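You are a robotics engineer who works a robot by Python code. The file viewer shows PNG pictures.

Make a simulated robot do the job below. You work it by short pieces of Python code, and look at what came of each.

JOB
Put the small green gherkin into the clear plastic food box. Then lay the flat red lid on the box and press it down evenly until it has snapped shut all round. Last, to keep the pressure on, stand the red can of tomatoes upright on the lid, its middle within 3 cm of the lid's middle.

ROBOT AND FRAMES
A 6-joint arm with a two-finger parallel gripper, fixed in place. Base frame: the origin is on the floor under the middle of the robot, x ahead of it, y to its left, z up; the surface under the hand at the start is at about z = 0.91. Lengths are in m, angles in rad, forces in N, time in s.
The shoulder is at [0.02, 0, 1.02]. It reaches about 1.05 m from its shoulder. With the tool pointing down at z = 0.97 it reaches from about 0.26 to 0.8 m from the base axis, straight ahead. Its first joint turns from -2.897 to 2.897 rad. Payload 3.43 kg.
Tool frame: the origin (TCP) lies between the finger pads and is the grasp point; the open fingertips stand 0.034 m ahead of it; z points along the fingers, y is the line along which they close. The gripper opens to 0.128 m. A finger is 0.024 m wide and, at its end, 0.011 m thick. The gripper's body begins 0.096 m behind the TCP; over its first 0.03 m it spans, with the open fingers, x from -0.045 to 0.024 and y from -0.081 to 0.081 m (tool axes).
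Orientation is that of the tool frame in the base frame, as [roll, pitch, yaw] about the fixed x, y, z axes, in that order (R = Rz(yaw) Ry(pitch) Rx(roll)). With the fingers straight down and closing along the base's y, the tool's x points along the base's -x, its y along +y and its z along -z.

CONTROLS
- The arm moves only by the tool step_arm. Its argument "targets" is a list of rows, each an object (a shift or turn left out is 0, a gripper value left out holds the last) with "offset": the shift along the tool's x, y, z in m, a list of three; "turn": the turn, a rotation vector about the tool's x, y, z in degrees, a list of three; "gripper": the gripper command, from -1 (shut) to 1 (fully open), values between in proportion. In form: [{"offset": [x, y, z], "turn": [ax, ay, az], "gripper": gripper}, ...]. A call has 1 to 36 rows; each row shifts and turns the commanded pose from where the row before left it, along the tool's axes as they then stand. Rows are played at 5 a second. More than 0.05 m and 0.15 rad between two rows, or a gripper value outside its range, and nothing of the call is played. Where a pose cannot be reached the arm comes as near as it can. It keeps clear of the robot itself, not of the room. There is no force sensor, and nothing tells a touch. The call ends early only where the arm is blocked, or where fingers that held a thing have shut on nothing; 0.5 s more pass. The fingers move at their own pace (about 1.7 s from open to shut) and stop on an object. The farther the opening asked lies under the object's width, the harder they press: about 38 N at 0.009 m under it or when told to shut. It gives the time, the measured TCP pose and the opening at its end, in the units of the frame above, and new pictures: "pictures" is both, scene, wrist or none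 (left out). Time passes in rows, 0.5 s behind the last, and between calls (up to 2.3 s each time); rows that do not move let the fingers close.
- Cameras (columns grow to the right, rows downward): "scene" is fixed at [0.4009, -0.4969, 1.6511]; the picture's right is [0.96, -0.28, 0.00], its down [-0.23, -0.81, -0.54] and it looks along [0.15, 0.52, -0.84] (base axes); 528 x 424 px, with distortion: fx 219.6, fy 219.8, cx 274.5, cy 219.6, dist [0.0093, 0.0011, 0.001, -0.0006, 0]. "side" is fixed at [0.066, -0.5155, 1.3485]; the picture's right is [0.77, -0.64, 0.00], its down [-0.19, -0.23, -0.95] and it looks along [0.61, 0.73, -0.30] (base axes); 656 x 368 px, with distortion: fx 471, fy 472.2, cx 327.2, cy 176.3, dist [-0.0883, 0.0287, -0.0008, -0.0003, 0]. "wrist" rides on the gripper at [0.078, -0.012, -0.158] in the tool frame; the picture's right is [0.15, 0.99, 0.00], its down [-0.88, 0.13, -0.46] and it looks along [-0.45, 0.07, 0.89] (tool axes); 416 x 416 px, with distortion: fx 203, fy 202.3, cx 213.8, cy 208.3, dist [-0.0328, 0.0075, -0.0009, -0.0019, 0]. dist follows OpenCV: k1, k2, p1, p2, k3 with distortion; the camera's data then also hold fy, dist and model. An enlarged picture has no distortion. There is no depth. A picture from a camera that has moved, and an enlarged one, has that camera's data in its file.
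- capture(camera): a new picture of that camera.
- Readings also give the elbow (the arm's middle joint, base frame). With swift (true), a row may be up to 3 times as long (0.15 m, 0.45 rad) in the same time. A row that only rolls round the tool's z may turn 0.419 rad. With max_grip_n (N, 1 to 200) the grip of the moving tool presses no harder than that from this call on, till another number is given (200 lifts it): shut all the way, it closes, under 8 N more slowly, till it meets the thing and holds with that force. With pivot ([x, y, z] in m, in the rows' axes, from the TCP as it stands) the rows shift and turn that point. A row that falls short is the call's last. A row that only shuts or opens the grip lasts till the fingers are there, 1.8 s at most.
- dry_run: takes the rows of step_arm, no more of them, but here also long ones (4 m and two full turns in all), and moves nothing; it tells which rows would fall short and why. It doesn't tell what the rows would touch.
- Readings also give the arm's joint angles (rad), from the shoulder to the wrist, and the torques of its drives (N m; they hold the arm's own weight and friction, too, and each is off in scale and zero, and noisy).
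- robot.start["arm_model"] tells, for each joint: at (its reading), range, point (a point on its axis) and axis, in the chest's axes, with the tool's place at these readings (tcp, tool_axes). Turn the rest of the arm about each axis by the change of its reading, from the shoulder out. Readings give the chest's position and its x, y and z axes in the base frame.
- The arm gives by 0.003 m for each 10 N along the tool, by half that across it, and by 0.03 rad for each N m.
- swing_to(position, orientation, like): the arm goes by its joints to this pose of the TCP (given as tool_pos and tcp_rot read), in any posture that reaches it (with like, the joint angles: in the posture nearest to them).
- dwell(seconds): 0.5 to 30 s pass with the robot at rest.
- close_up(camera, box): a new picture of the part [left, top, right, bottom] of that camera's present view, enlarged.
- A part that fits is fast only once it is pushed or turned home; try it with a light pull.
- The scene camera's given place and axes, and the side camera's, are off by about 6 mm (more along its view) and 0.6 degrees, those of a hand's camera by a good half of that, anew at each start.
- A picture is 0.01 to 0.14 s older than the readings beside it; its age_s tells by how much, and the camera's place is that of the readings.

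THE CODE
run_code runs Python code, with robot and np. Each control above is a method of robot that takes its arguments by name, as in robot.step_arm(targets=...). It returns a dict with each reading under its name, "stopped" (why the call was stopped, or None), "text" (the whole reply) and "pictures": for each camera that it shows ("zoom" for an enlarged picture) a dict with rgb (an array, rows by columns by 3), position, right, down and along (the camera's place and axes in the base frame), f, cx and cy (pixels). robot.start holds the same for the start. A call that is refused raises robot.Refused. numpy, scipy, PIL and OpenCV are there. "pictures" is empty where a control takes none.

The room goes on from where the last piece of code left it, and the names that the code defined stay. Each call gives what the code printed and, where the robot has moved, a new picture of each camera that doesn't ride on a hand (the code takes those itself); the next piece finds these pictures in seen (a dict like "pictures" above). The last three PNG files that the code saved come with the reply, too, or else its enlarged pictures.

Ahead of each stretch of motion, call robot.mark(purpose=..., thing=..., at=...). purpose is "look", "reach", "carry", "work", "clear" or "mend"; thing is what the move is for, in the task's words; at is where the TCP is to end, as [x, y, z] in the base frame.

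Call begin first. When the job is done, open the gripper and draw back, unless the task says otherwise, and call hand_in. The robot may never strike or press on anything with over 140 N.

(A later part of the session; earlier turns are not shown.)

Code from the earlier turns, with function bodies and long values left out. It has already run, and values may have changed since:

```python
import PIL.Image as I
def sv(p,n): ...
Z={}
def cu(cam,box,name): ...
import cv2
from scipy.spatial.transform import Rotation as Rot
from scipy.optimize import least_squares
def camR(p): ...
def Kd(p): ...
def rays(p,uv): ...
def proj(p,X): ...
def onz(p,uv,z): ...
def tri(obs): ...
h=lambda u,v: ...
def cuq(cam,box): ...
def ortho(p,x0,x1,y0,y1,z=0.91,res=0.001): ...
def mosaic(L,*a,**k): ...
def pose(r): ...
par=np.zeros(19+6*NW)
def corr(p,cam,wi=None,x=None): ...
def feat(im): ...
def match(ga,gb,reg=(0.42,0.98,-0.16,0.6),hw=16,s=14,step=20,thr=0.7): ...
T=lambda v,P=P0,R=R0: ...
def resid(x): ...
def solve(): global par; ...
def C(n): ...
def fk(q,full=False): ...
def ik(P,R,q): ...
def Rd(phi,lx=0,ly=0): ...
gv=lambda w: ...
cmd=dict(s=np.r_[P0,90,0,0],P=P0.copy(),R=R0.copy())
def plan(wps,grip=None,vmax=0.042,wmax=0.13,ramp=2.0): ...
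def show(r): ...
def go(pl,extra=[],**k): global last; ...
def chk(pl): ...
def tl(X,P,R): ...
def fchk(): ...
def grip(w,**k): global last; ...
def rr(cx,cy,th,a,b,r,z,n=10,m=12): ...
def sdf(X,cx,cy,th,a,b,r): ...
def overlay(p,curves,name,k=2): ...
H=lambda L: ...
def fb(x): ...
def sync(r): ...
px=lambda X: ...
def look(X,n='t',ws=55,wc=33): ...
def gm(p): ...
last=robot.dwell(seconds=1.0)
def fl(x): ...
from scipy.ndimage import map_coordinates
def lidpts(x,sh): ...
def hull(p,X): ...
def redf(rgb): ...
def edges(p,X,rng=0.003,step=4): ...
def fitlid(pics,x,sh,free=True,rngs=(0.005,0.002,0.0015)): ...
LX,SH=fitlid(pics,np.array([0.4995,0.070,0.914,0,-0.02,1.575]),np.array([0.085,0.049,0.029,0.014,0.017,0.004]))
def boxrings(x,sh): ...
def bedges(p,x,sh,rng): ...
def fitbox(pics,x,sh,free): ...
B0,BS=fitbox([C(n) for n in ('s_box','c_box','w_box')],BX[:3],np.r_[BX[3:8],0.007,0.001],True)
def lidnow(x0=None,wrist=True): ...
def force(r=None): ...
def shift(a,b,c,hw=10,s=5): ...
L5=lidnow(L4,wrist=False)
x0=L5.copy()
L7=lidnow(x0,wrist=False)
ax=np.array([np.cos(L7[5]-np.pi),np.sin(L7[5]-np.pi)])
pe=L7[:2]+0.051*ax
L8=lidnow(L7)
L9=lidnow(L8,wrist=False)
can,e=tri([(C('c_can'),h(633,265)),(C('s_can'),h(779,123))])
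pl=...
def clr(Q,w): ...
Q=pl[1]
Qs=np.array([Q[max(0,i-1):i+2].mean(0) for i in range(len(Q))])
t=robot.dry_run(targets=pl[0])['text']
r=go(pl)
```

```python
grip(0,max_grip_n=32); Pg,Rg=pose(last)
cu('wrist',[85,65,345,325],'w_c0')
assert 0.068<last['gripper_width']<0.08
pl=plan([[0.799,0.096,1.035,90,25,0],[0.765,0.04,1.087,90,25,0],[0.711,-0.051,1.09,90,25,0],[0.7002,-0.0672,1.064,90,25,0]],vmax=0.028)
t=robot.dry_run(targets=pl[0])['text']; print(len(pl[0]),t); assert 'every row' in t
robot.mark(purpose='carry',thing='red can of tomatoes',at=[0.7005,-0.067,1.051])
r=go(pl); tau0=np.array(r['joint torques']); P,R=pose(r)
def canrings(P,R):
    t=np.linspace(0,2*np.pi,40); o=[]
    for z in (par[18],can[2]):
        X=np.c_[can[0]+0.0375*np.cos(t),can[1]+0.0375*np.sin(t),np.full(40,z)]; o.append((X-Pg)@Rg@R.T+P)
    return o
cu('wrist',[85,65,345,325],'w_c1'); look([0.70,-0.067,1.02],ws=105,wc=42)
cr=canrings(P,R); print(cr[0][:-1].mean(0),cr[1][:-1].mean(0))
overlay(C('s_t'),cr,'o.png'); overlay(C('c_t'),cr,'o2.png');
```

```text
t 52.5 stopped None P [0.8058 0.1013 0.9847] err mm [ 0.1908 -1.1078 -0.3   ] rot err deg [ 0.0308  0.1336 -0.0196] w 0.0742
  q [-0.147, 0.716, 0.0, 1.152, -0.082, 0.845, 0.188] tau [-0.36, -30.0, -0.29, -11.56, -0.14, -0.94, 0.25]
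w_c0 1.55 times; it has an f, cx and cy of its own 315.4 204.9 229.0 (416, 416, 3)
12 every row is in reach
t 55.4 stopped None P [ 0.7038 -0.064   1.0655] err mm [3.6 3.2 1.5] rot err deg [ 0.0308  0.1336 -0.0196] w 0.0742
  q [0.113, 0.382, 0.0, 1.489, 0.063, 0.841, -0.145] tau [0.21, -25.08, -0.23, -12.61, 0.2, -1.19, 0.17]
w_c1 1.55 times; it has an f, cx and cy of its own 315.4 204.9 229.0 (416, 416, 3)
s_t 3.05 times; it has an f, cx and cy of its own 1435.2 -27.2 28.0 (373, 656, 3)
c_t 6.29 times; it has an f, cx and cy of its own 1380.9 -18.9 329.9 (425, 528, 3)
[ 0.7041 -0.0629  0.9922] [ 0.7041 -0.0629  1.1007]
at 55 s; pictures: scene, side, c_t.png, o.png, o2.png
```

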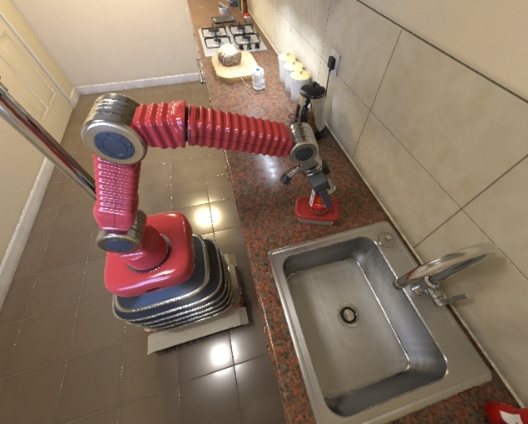

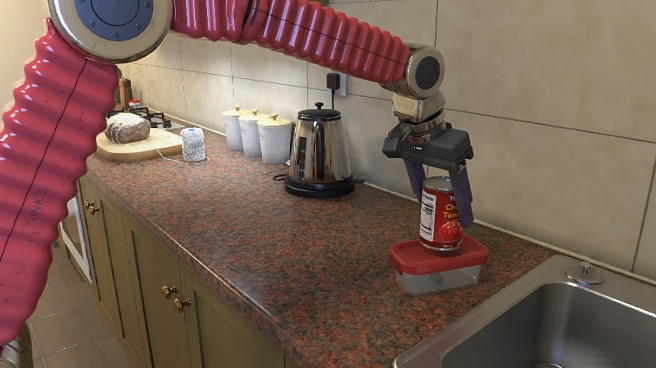

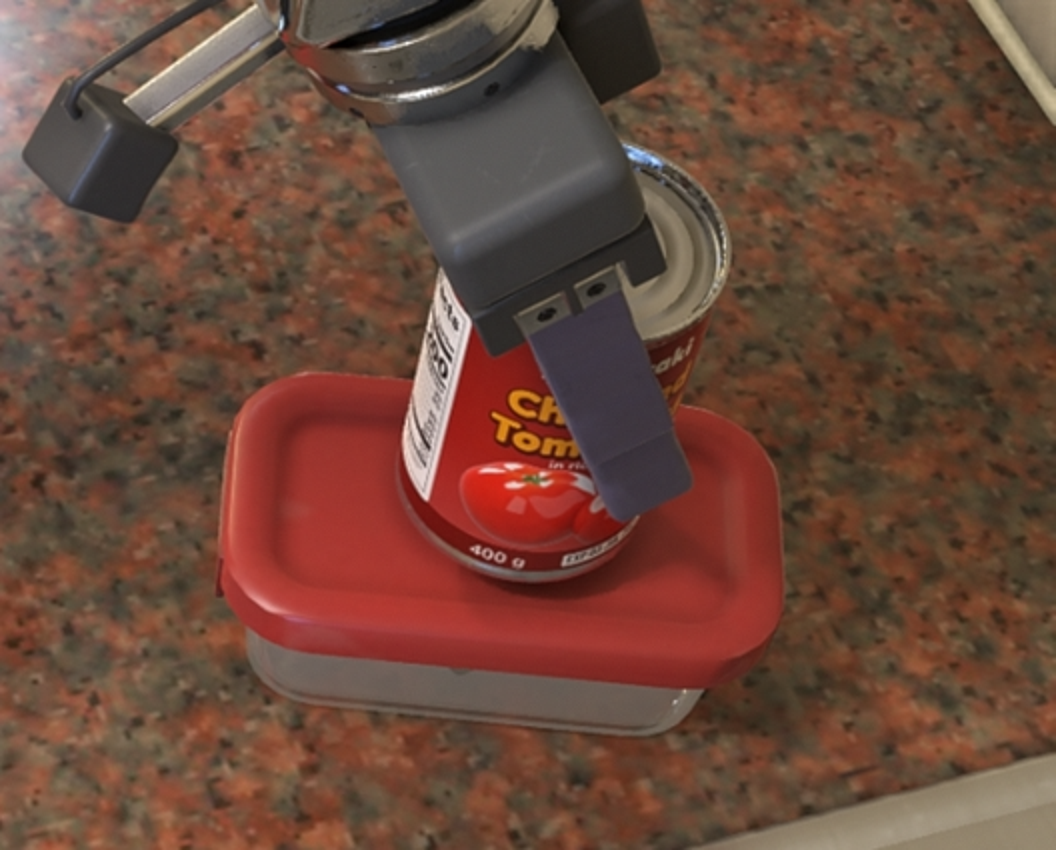

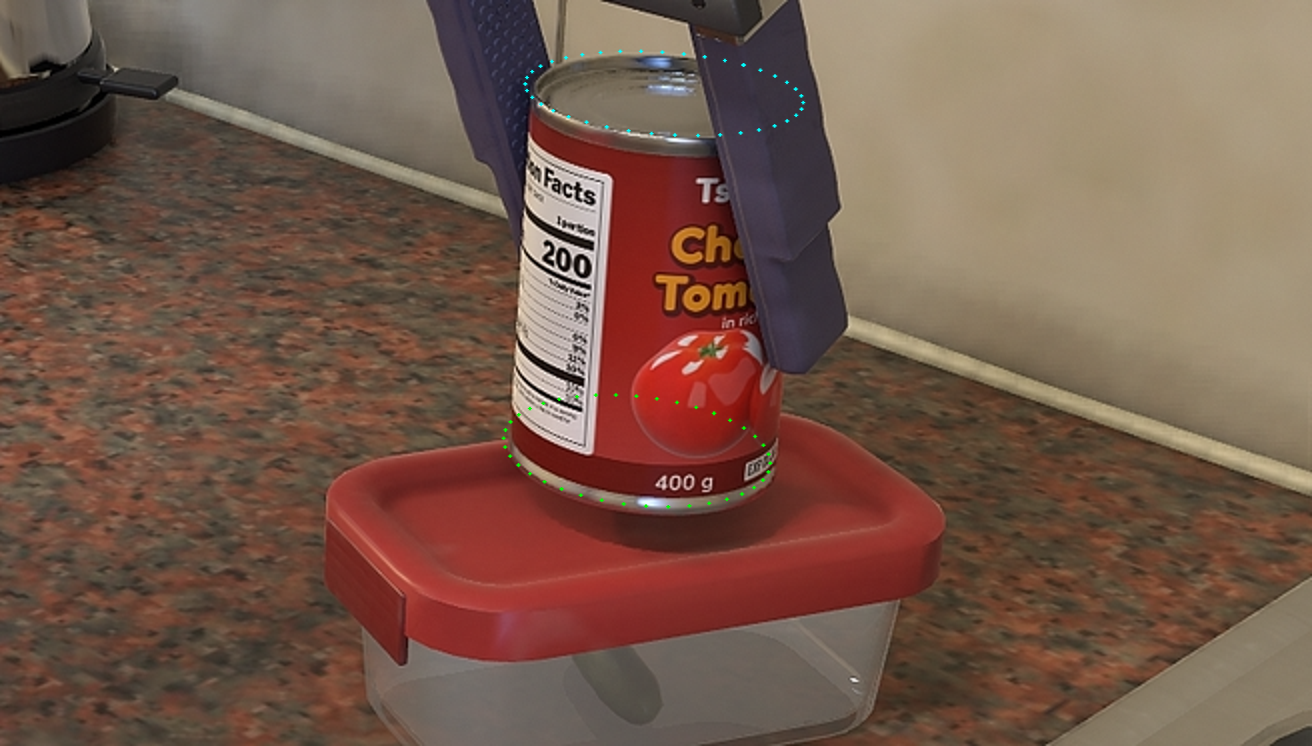

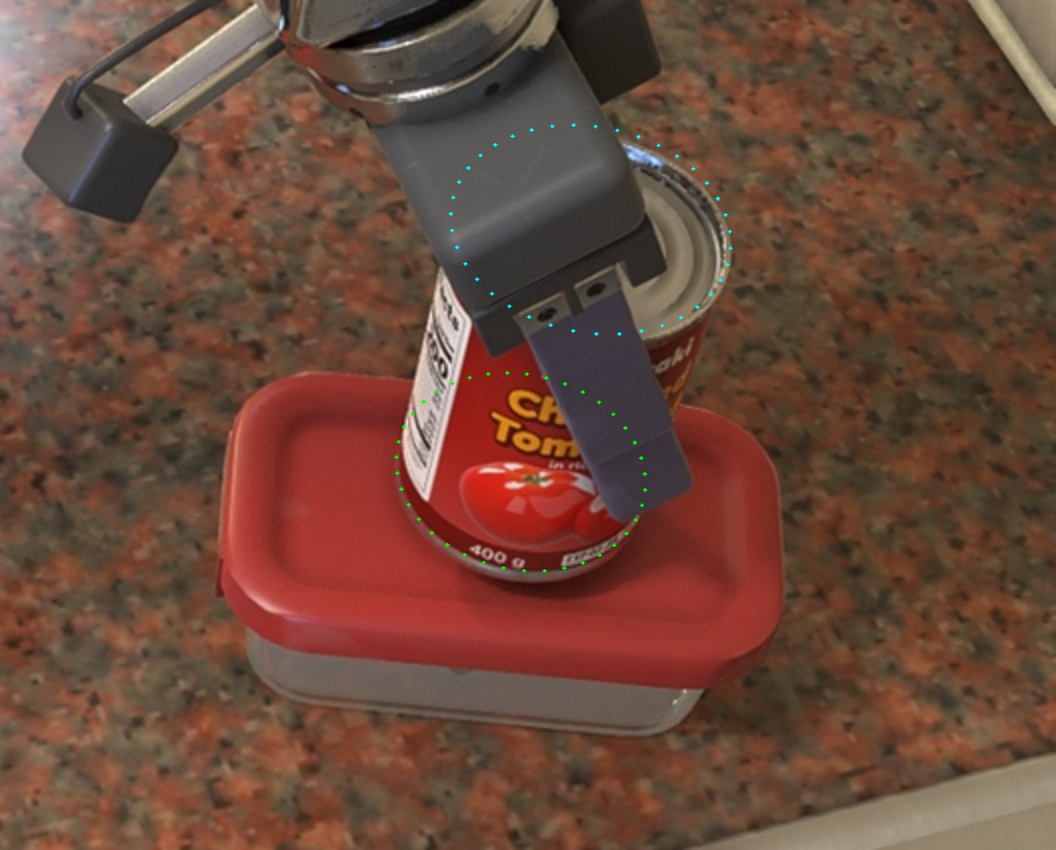

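```python
F0,e=tri([(C('s_can'),h(829,459)),(C('c_can'),h(575,527))]); G0,e2=tri([(C('s_can'),h(799,636)),(C('c_can'),h(533,622))]); print(F0,e,G0,e2)
Z['s_h']=Z['s_t']; Z['c_h']=Z['c_t']
def find(ref,uv,new,hw=11):
    c=np.round(uv).astype(int); A=Z[ref]['rgb'].astype(np.float32); B=Z[new]['rgb'].astype(np.float32)
    m=cv2.matchTemplate(B,A[c[1]-hw:c[1]+hw+1,c[0]-hw:c[0]+hw+1],cv2.TM_CCOEFF_NORMED); _,mx,_,(u,v)=cv2.minMaxLoc(m)
    du=(m[v,u-1]-m[v,u+1])/(2*(m[v,u-1]-2*mx+m[v,u+1])); dv=(m[v-1,u]-m[v+1,u])/(2*(m[v-1,u]-2*mx+m[v+1,u]))
    return np.array([u+du+hw,v+dv+hw])+uv-c
def cannow():
    look([0.70,-0.067,1.02],ws=105,wc=42); o=[]
    for X0,a,b in [(F0,(709,351),(532,480)),(G0,(684,483),(497,556))]:
        X,e=tri([(C('s_t'),find('s_h',np.array(h(*a)),'s_t')),(C('c_t'),find('c_h',np.array(h(*b)),'c_t'))]); c=np.r_[can[:2],par[18]]+X-X0; print('can foot',c,e,'vs lid mm',(c[:2]-L9[:2])*1000); o.append(c)
    return np.mean(o,0)
cf=cannow()
I.fromarray(np.hstack([Z['w_c0']['rgb'],Z['w_c1']['rgb']])).resize((1664,832)).save('o.png')
```

```text
[0.7885 0.0701 0.9599] [0.0001, 0.0001] [0.785  0.0723 0.9206] [0.0002, 0.0002]
s_t 3.05 times; it has an f, cx and cy of its own 1435.2 -27.2 28.0 (373, 656, 3)
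c_t 6.29 times; it has an f, cx and cy of its own 1380.9 -18.9 329.9 (425, 528, 3)
can foot [ 0.7017 -0.0662  0.9913] [0.0, 0.0] vs lid mm [0.5653 0.7224]
can foot [ 0.7028 -0.0657  0.991 ] [0.0001, 0.0001] vs lid mm [1.7179 1.2137]
at 55 s; pictures: s_t.png, c_t.png, o.png
```

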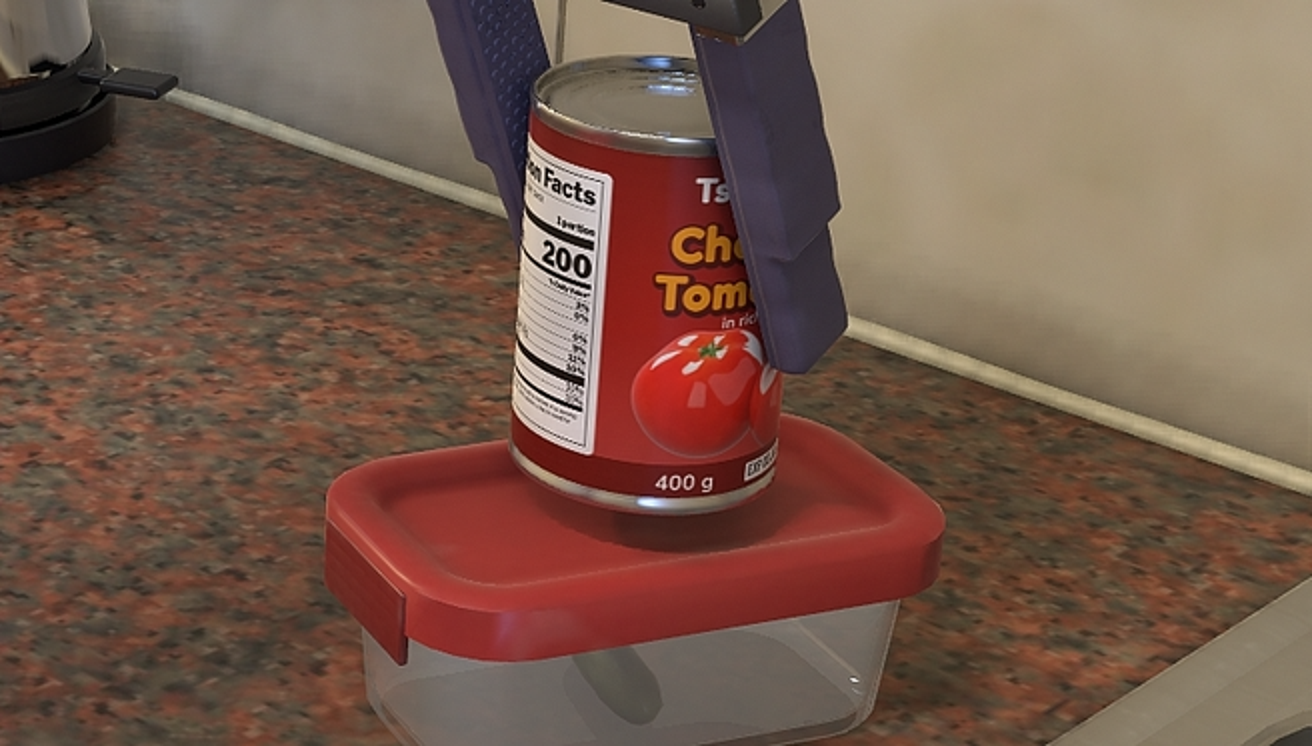

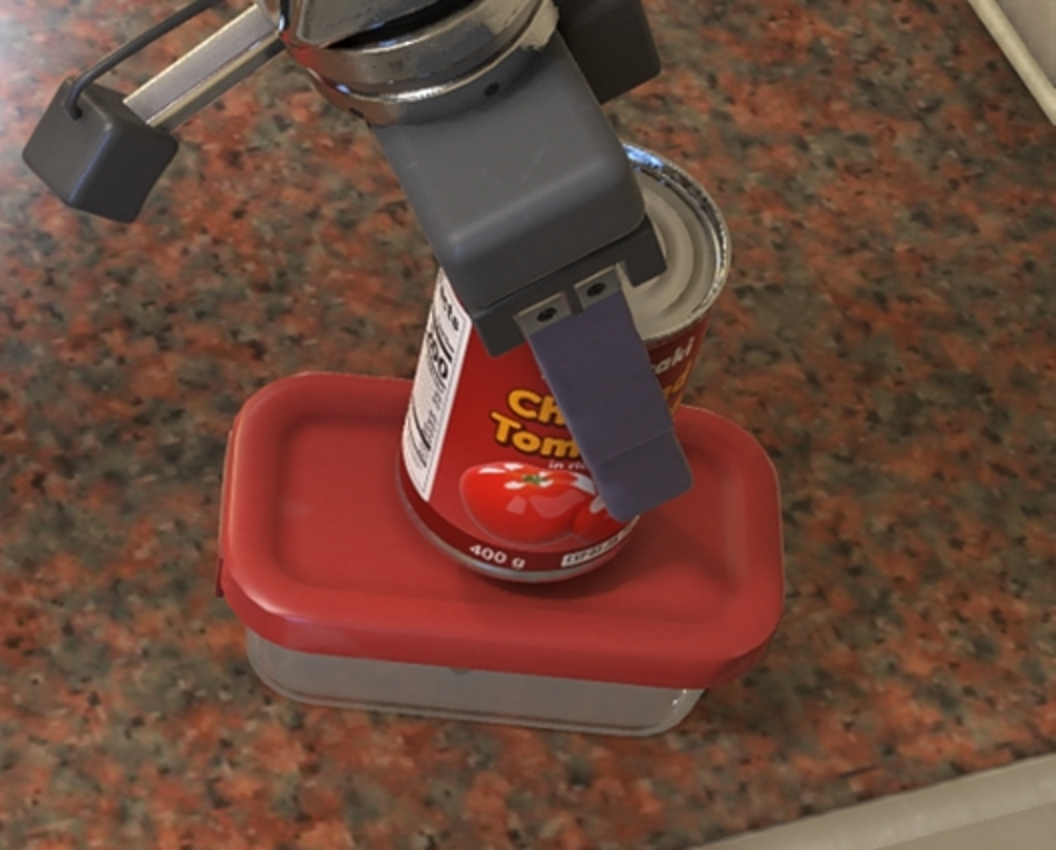

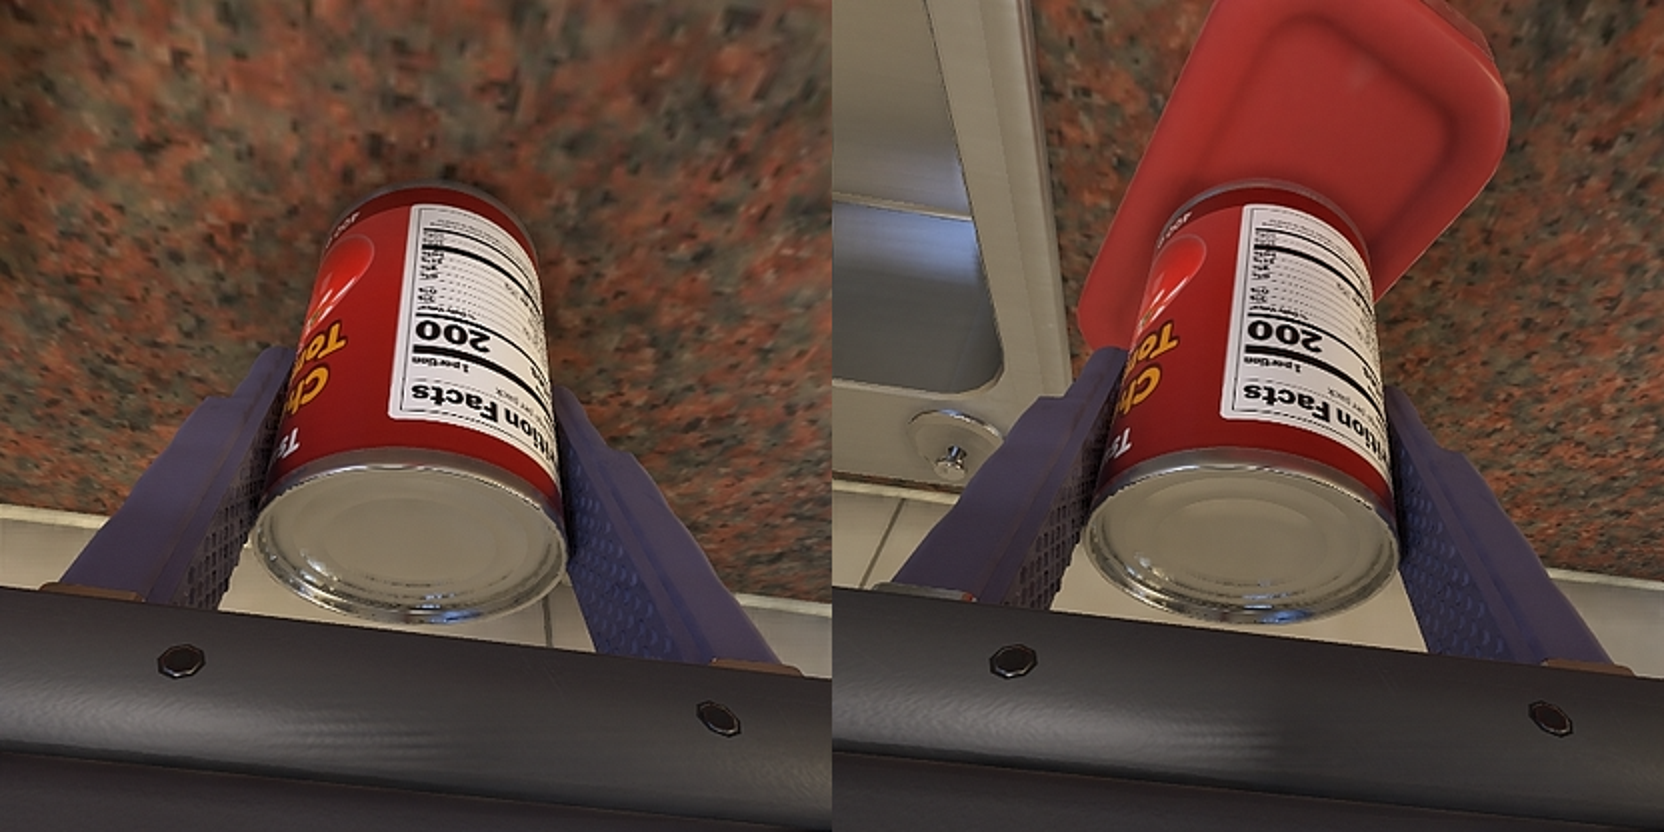

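```python
s=cmd['s'].copy(); s[2]-=0.018
r=go(plan([s],vmax=0.006)); force(); cf=cannow()
```

```text
t 56.7 stopped None P [ 0.7027 -0.0665  1.0514] err mm [2.5 0.7 5.4] rot err deg [ 0.4958 -0.441  -0.1435] w 0.0742
  q [0.117, 0.38, 0.0, 1.525, 0.08, 0.794, -0.157] tau [-0.29, -18.1, -0.28, -6.57, -0.14, 0.71, -0.03]
force on tool [ 2.9 -0.9 10.3] by give 14.7
s_t 3.05 times; it has an f, cx and cy of its own 1435.2 -27.2 28.0 (373, 656, 3)
c_t 6.29 times; it has an f, cx and cy of its own 1380.9 -18.9 329.9 (425, 528, 3)
can foot [ 0.7007 -0.0663  0.9785] [0.0, 0.0] vs lid mm [-0.4348  0.6625]
can foot [ 0.7025 -0.0652  0.9781] [0.0001, 0.0001] vs lid mm [1.3794 1.7038]
at 57 s; pictures: scene, side, s_t.png, c_t.png
```

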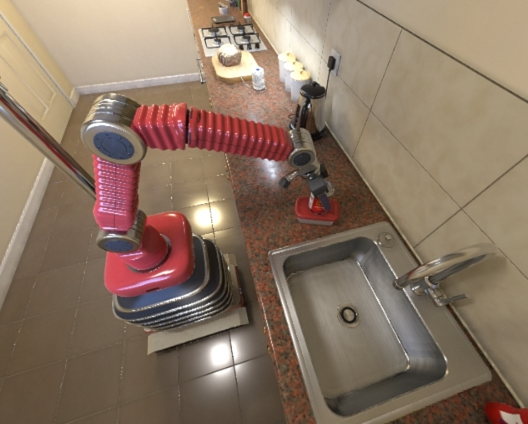

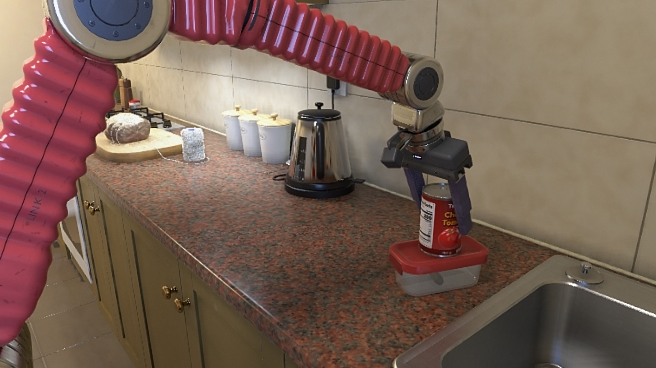

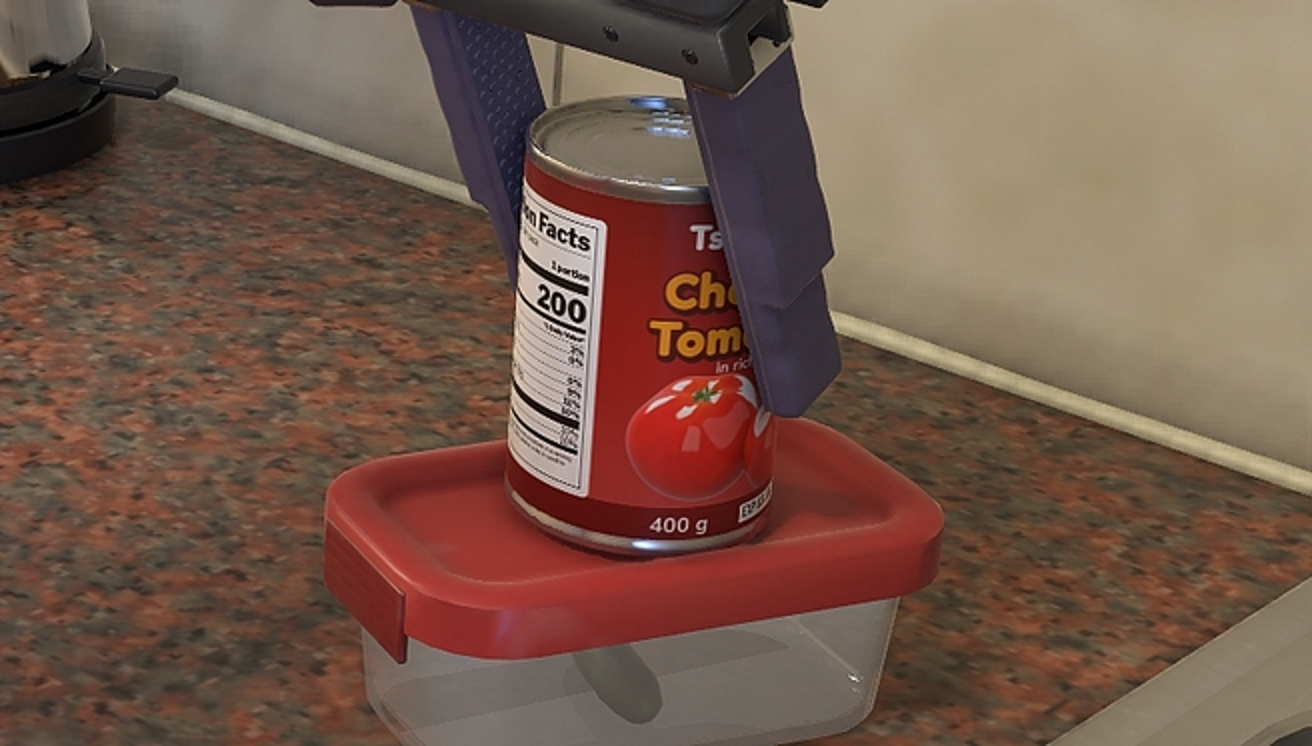

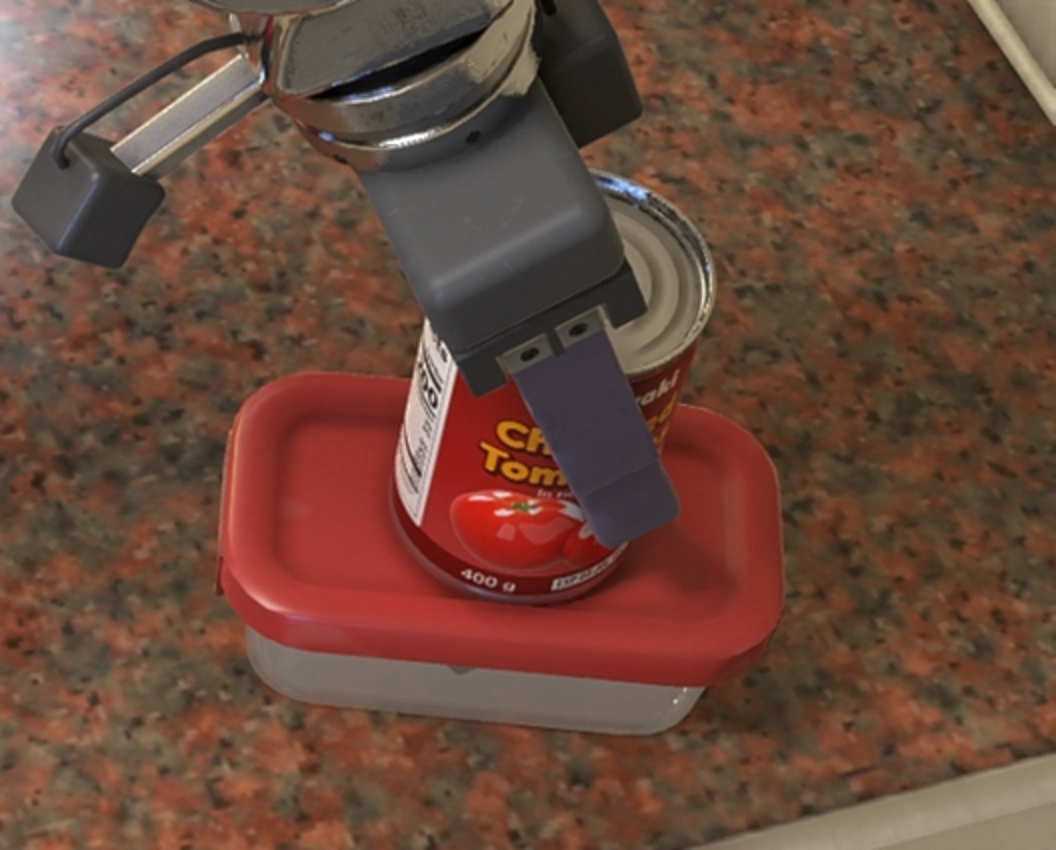

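```python
def ab(X):
    d=np.atleast_2d(X)[:,:2]-L9[:2]; return np.c_[d@ax,d@np.array([-ax[1],ax[0]])]*1000
print('near ridge inner edge',ab(onz(C('s_l'),H([(600,393),(800,358)]),0.9776)))
cu('side',[405,228,485,273],'s_t'); cu('scene',[300,192,340,224],'c_t'); cu('wrist',[120,40,340,260],'w_t')
Z['s_m']=cuq('side',[378,222,506,294]); Z['c_m']=cuq('scene',[284,184,350,237])
La,_=fitlid([C('s_m'),C('c_m')],L9,SH,False,rngs=(0.002,0.0012))
```

```text
near ridge inner edge [[-32.5668 -34.5809]
 [  7.3419 -33.7073]]
s_t 8.01 times; it has an f, cx and cy of its own 3773.8 -626.0 -413.0 (373, 656, 3)
c_t 13.22 times; it has an f, cx and cy of its own 2902.6 -337.1 365.6 (425, 528, 3)
w_t 1.84 times; it has an f, cx and cy of its own 372.9 175.8 318.9 (416, 416, 3)
lid [ 0.7002 -0.0659  0.9619] rpy [  0.8147  -0.0652 157.5464] shape [0.0852 0.049  0.0305 0.014  0.0155 0.001 ] n [131, 137] med mm 0.081
at 57 s; pictures: s_t.png, c_t.png, w_t.png
```

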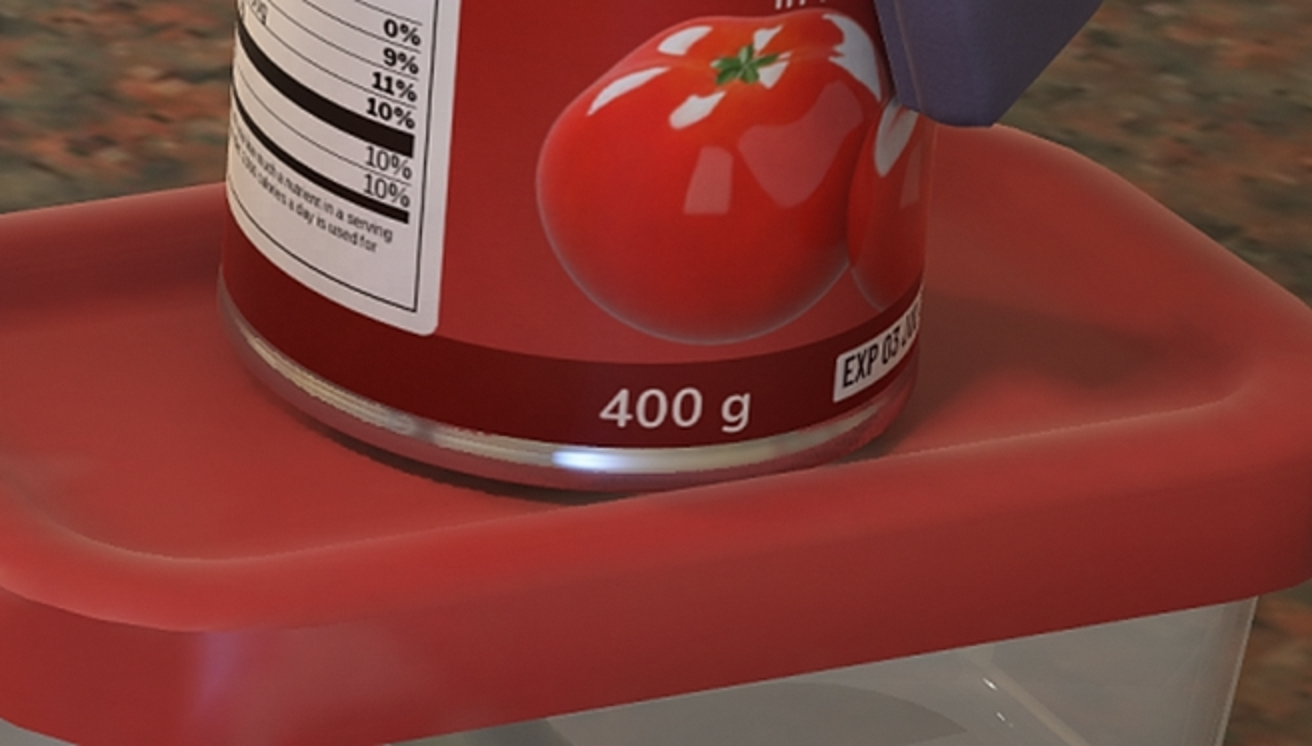

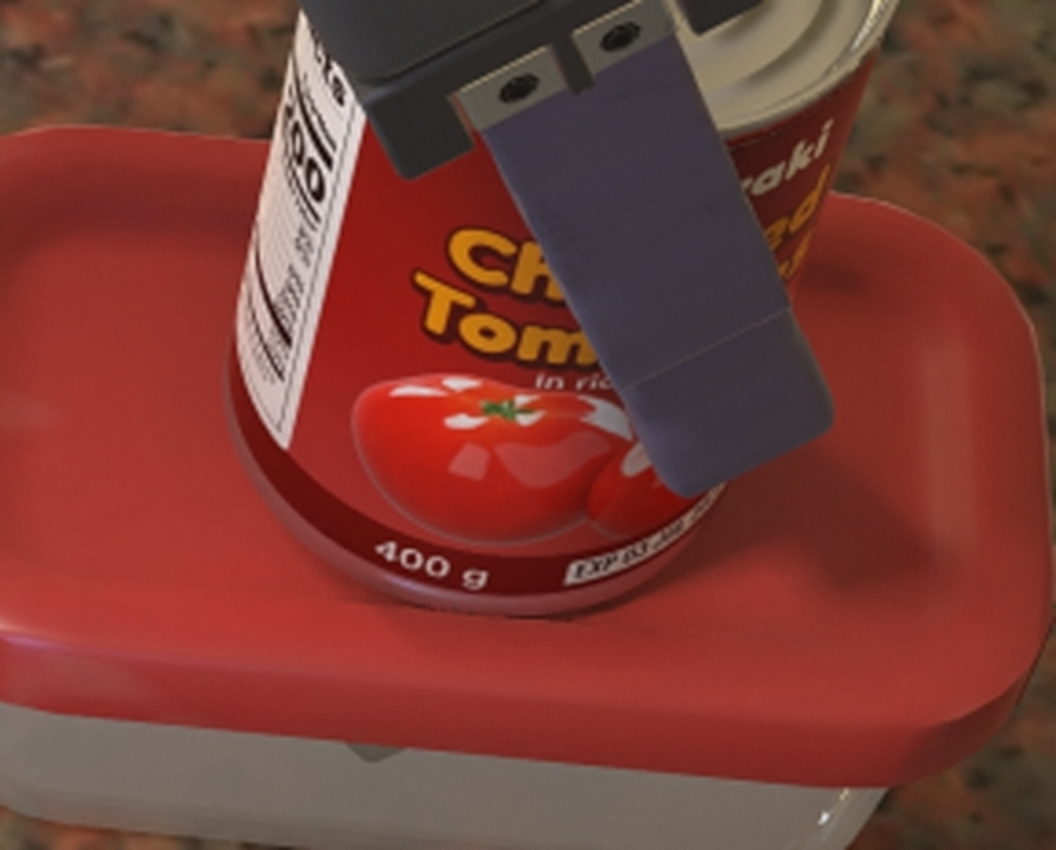

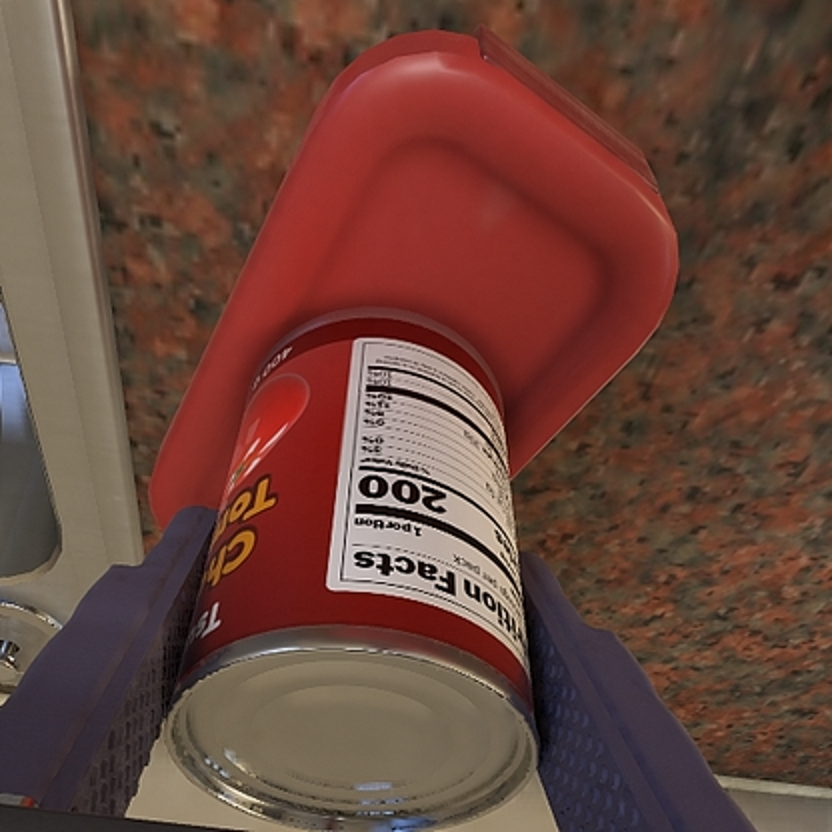

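```python
def samp(p,X,sg):
    k=p['f']/np.linalg.norm(X.mean(0)-p['position'])
    g=np.log(p['rgb'].astype(np.float32)[...,:2]+10); g=cv2.GaussianBlur(g,(0,0),sg*k)-cv2.GaussianBlur(g,(0,0),0.004*k)
    uv=proj(p,X); return g,k
def val(g,p,X):
    uv=proj(p,X); return np.concatenate([map_coordinates(g[...,c],[uv[:,1],uv[:,0]],order=1,mode='nearest') for c in (0,1)])
TH,ZZ=[a.ravel() for a in np.meshgrid(np.radians(np.arange(180,275,1.5)),np.arange(0.007,0.075,0.001))]
keep=TH<np.radians(275-np.clip((ZZ-0.025)/0.05,0,1)*45); TH,ZZ=TH[keep],ZZ[keep]
cyl=lambda r:np.c_[r*np.cos(TH),r*np.sin(TH),ZZ]
ps,pc=C('s_can'),C('c_can'); X=cyl(0.037)+[can[0],can[1],par[18]]
gs,_=samp(ps,X,0.0006); gc_,_=samp(pc,X,0.0006)
s=least_squares(lambda v:val(gs,ps,cyl(v[2])+[v[0],v[1],par[18]])-val(gc_,pc,cyl(v[2])+[v[0],v[1],par[18]]),[can[0],can[1],0.037],x_scale=0.001,loss='cauchy',f_scale=0.1,diff_step=1e-4); print('ref',s.x); CR=s.x
def canfit(sn,cn,x0):
    x=np.array(x0,float); L=cyl(CR[2]); X0=L+[CR[0],CR[1],par[18]]
    for sg in (0.0015,0.0007):
        ref=[val(samp(p,X0,sg)[0],p,X0) for p in (ps,pc)]; new=[(samp(C(n),L+x[:3],sg)[0],C(n)) for n in (sn,cn)]
        f=lambda v:np.concatenate([val(g,p,L@Rot.from_rotvec(v[3:]).as_matrix().T+v[:3])-r_ for (g,p),r_ in zip(new,ref)])
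        s=least_squares(f,x,x_scale=[.001]*3+[.02]*3,loss='cauchy',f_scale=0.1); x=s.x
    print('can foot',x[:3],'rot deg',np.degrees(x[3:]),'res',np.median(np.abs(s.fun)).round(3)); return x
look([0.70,-0.067,1.02],'k',ws=85,wc=36)
cx=canfit('s_k','c_k',[0.7015,-0.066,0.978,0,0,0]); print('vs resting lid',ab(cx[:3]),'lid top now',ab(La[:3]+Rot.from_euler('xyz',La[3:]).as_matrix()[:,2]*0.0155))
```

```text
ref [0.806  0.1018 0.0367]
s_k 3.77 times; it has an f, cx and cy of its own 1776.3 -109.3 -8.6 (373, 656, 3)
c_k 7.33 times; it has an f, cx and cy of its own 1610.3 -65.9 349.7 (425, 528, 3)
can foot [ 0.7027 -0.0656  0.9784] rot deg [ 0.5872 -0.5608  0.0708] res 0.017
vs resting lid [[0.976  1.8456]] lid top now [[-1.2607  0.8485]]
at 57 s; pictures: s_k.png, c_k.png
```

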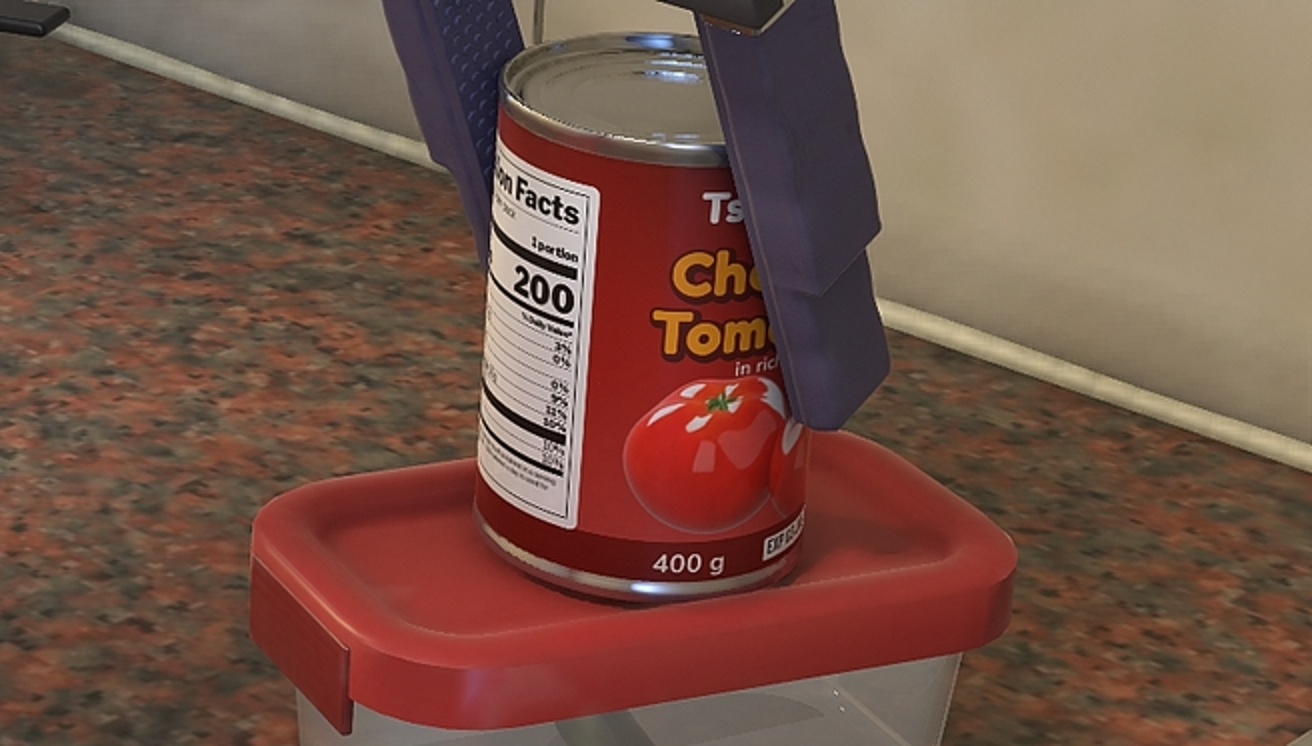

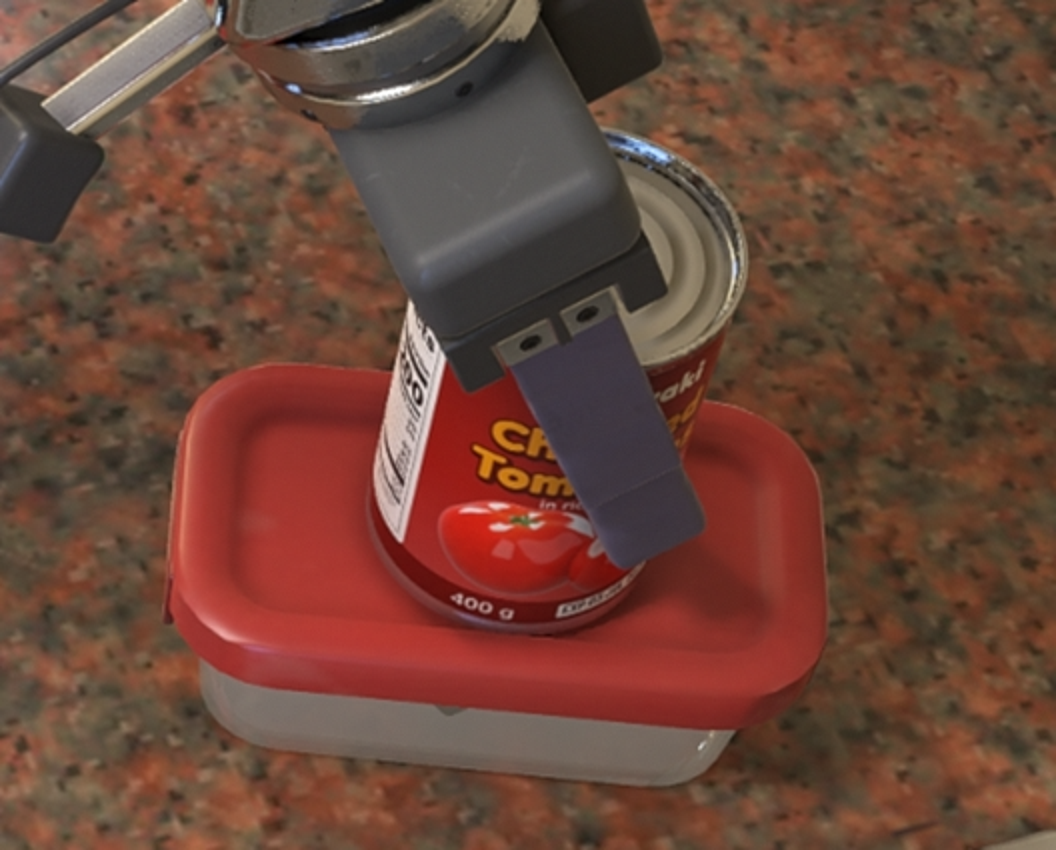

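```python
robot.mark(purpose='clear',thing='red can of tomatoes',at=[0.58,-0.067,1.17])
s=cmd['s'].copy(); s[2]+=0.003
pl=plan([s],vmax=0.004)
r=go(pl,extra=[dict(gripper=gv(0.112))])
look([0.70,-0.067,1.01],'k',ws=100,wc=38)
cx=canfit('s_k','c_k',cx); print('vs resting lid',ab(cx[:3]))
```

```text
t 58.1 stopped None P [ 0.7016 -0.0661  1.0493] err mm [1.4 1.1 0.3] rot err deg [0.2385 0.0192 0.2024] w 0.1126
  q [0.117, 0.384, 0.0, 1.529, 0.075, 0.796, -0.159] tau [-0.52, -21.6, -0.04, -10.64, 0.04, -0.53, 0.26]
s_k 3.20 times; it has an f, cx and cy of its own 1507.3 -43.3 3.1 (373, 656, 3)
c_k 6.95 times; it has an f, cx and cy of its own 1525.8 -45.1 330.4 (425, 528, 3)
can foot [ 0.7023 -0.0655  0.9773] rot deg [ 2.9571 -1.167   0.2044] res 0.019
vs resting lid [[0.548  1.7404]]
at 58 s; pictures: scene, side, s_k.png, c_k.png
```

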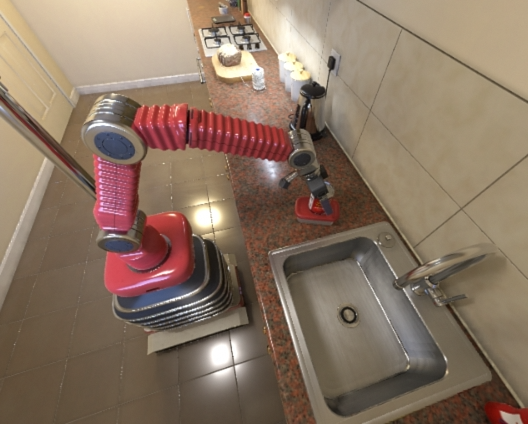

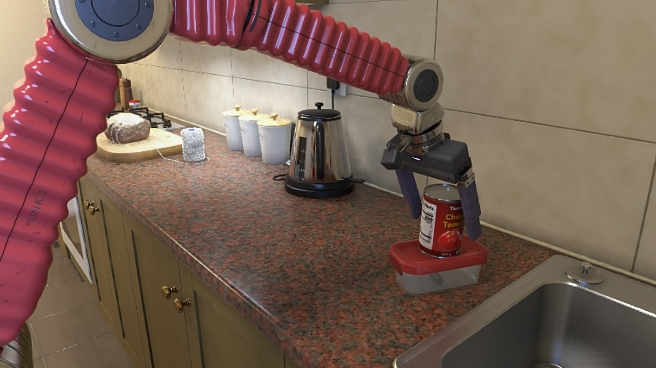

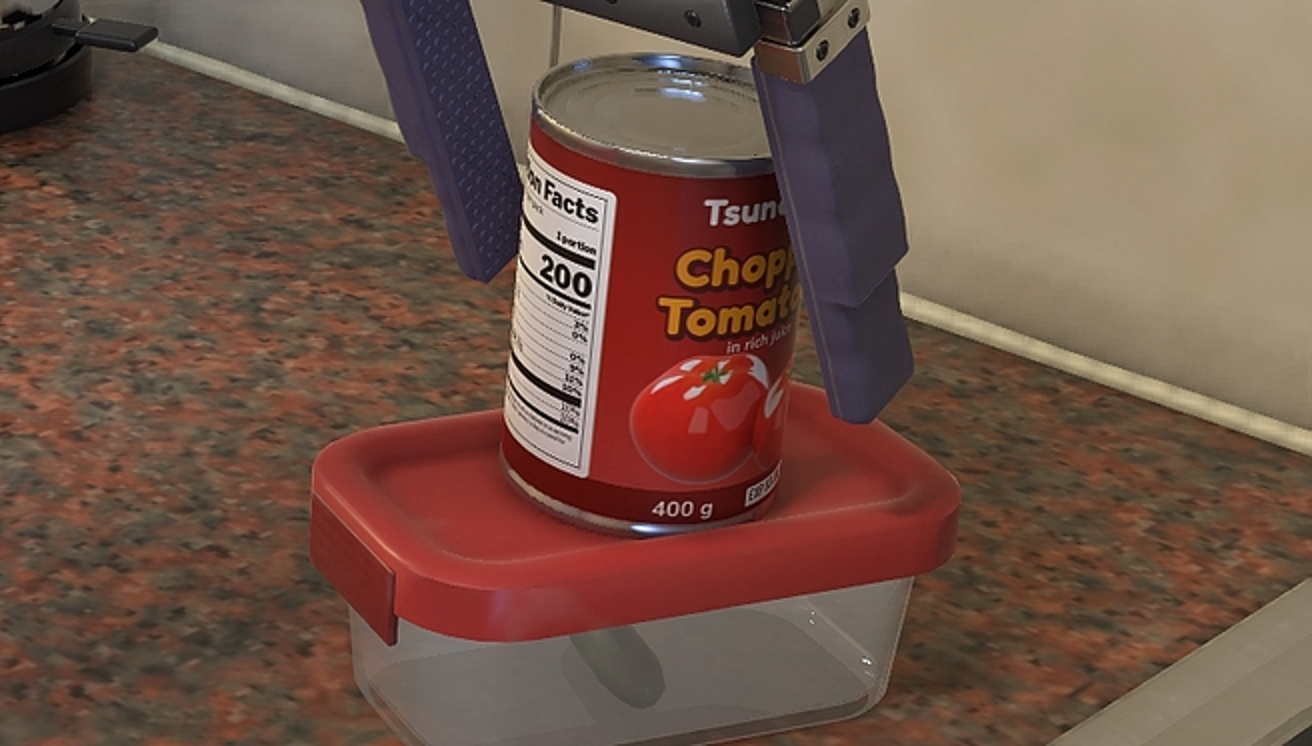

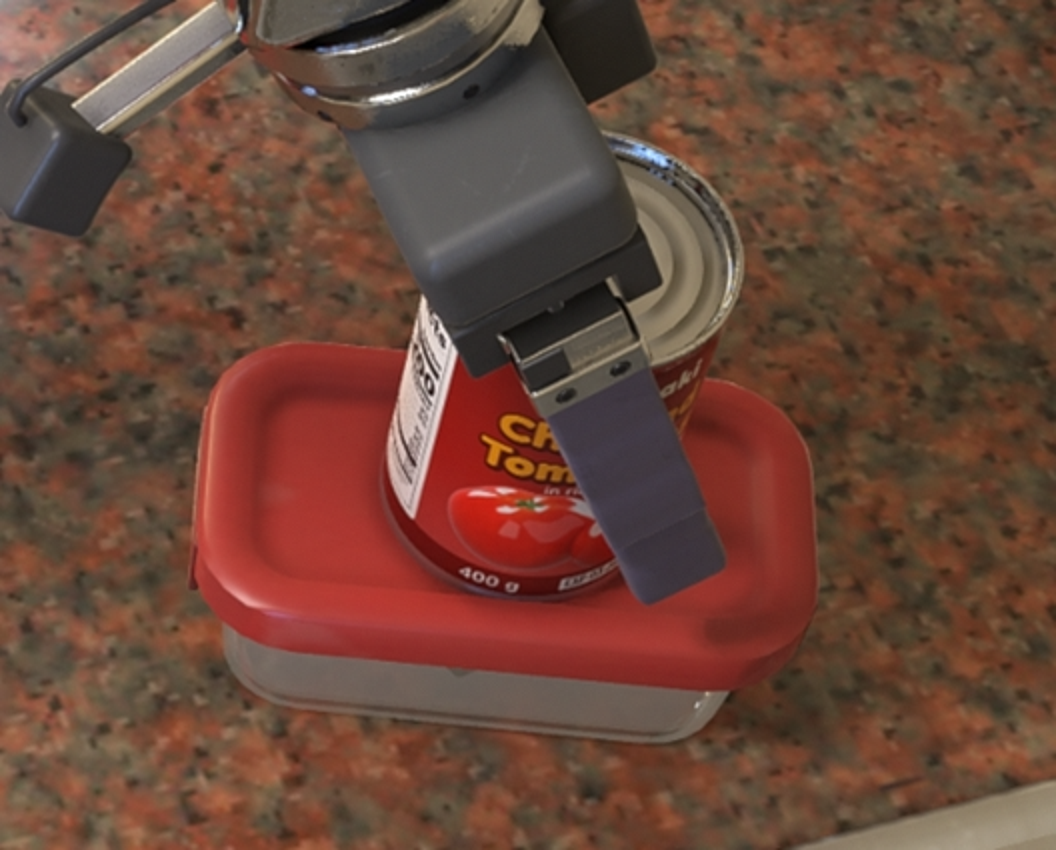

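```python
pl=plan([[0.668,-0.0675,1.11,90,25,0],[0.585,-0.0675,1.18,90,20,0]],vmax=0.032,grip=0.128)
r=go(pl)
look([0.70,-0.067,1.0],'k',ws=115,wc=40)
cx2=canfit('s_k','c_k',cx)
Z['s_m']=cuq('side',[378,222,506,294]); Z['c_m']=cuq('scene',[284,184,350,237])
Lb,_=fitlid([C('s_m'),C('c_m')],L9,SH,False,rngs=(0.002,0.0012))
mid=cx2[:3]+Rot.from_rotvec(cx2[3:]).apply([0,0,0.054]); print('can middle vs lid middle mm',(mid[:2]-Lb[:2])*1000,'lid depth',(Lb[2]-BS[3])*1000)
cu('wrist',[120,60,340,280],'w_t');
```

```text
t 60.1 stopped None P [ 0.5853 -0.0686  1.1793] err mm [ 0.3 -1.1 -0.7] rot err deg [-0.1929 -0.2258  0.1351] w 0.1281
  q [0.143, 0.098, 0.0, 1.566, 0.054, 1.127, -0.162] tau [-0.04, -14.89, -0.39, -10.8, 0.21, -0.47, 0.2]
s_k 2.78 times; it has an f, cx and cy of its own 1308.1 5.2 11.7 (373, 656, 3)
c_k 6.60 times; it has an f, cx and cy of its own 1449.7 -27.0 313.8 (425, 528, 3)
can foot [ 0.7022 -0.0657  0.9774] rot deg [ 2.9295 -1.1973  0.1276] res 0.018
lid [ 0.7    -0.0658  0.9617] rpy [  0.3949  -0.0941 157.6122] shape [0.0852 0.049  0.0305 0.014  0.0155 0.001 ] n [133, 126] med mm 0.087
can middle vs lid middle mm [ 1.0792 -2.6483] lid depth -9.623364079776152
w_t 1.84 times; it has an f, cx and cy of its own 373.7 175.9 280.8 (416, 416, 3)
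at 60 s; pictures: scene, side, s_k.png, c_k.png, w_t.png
```

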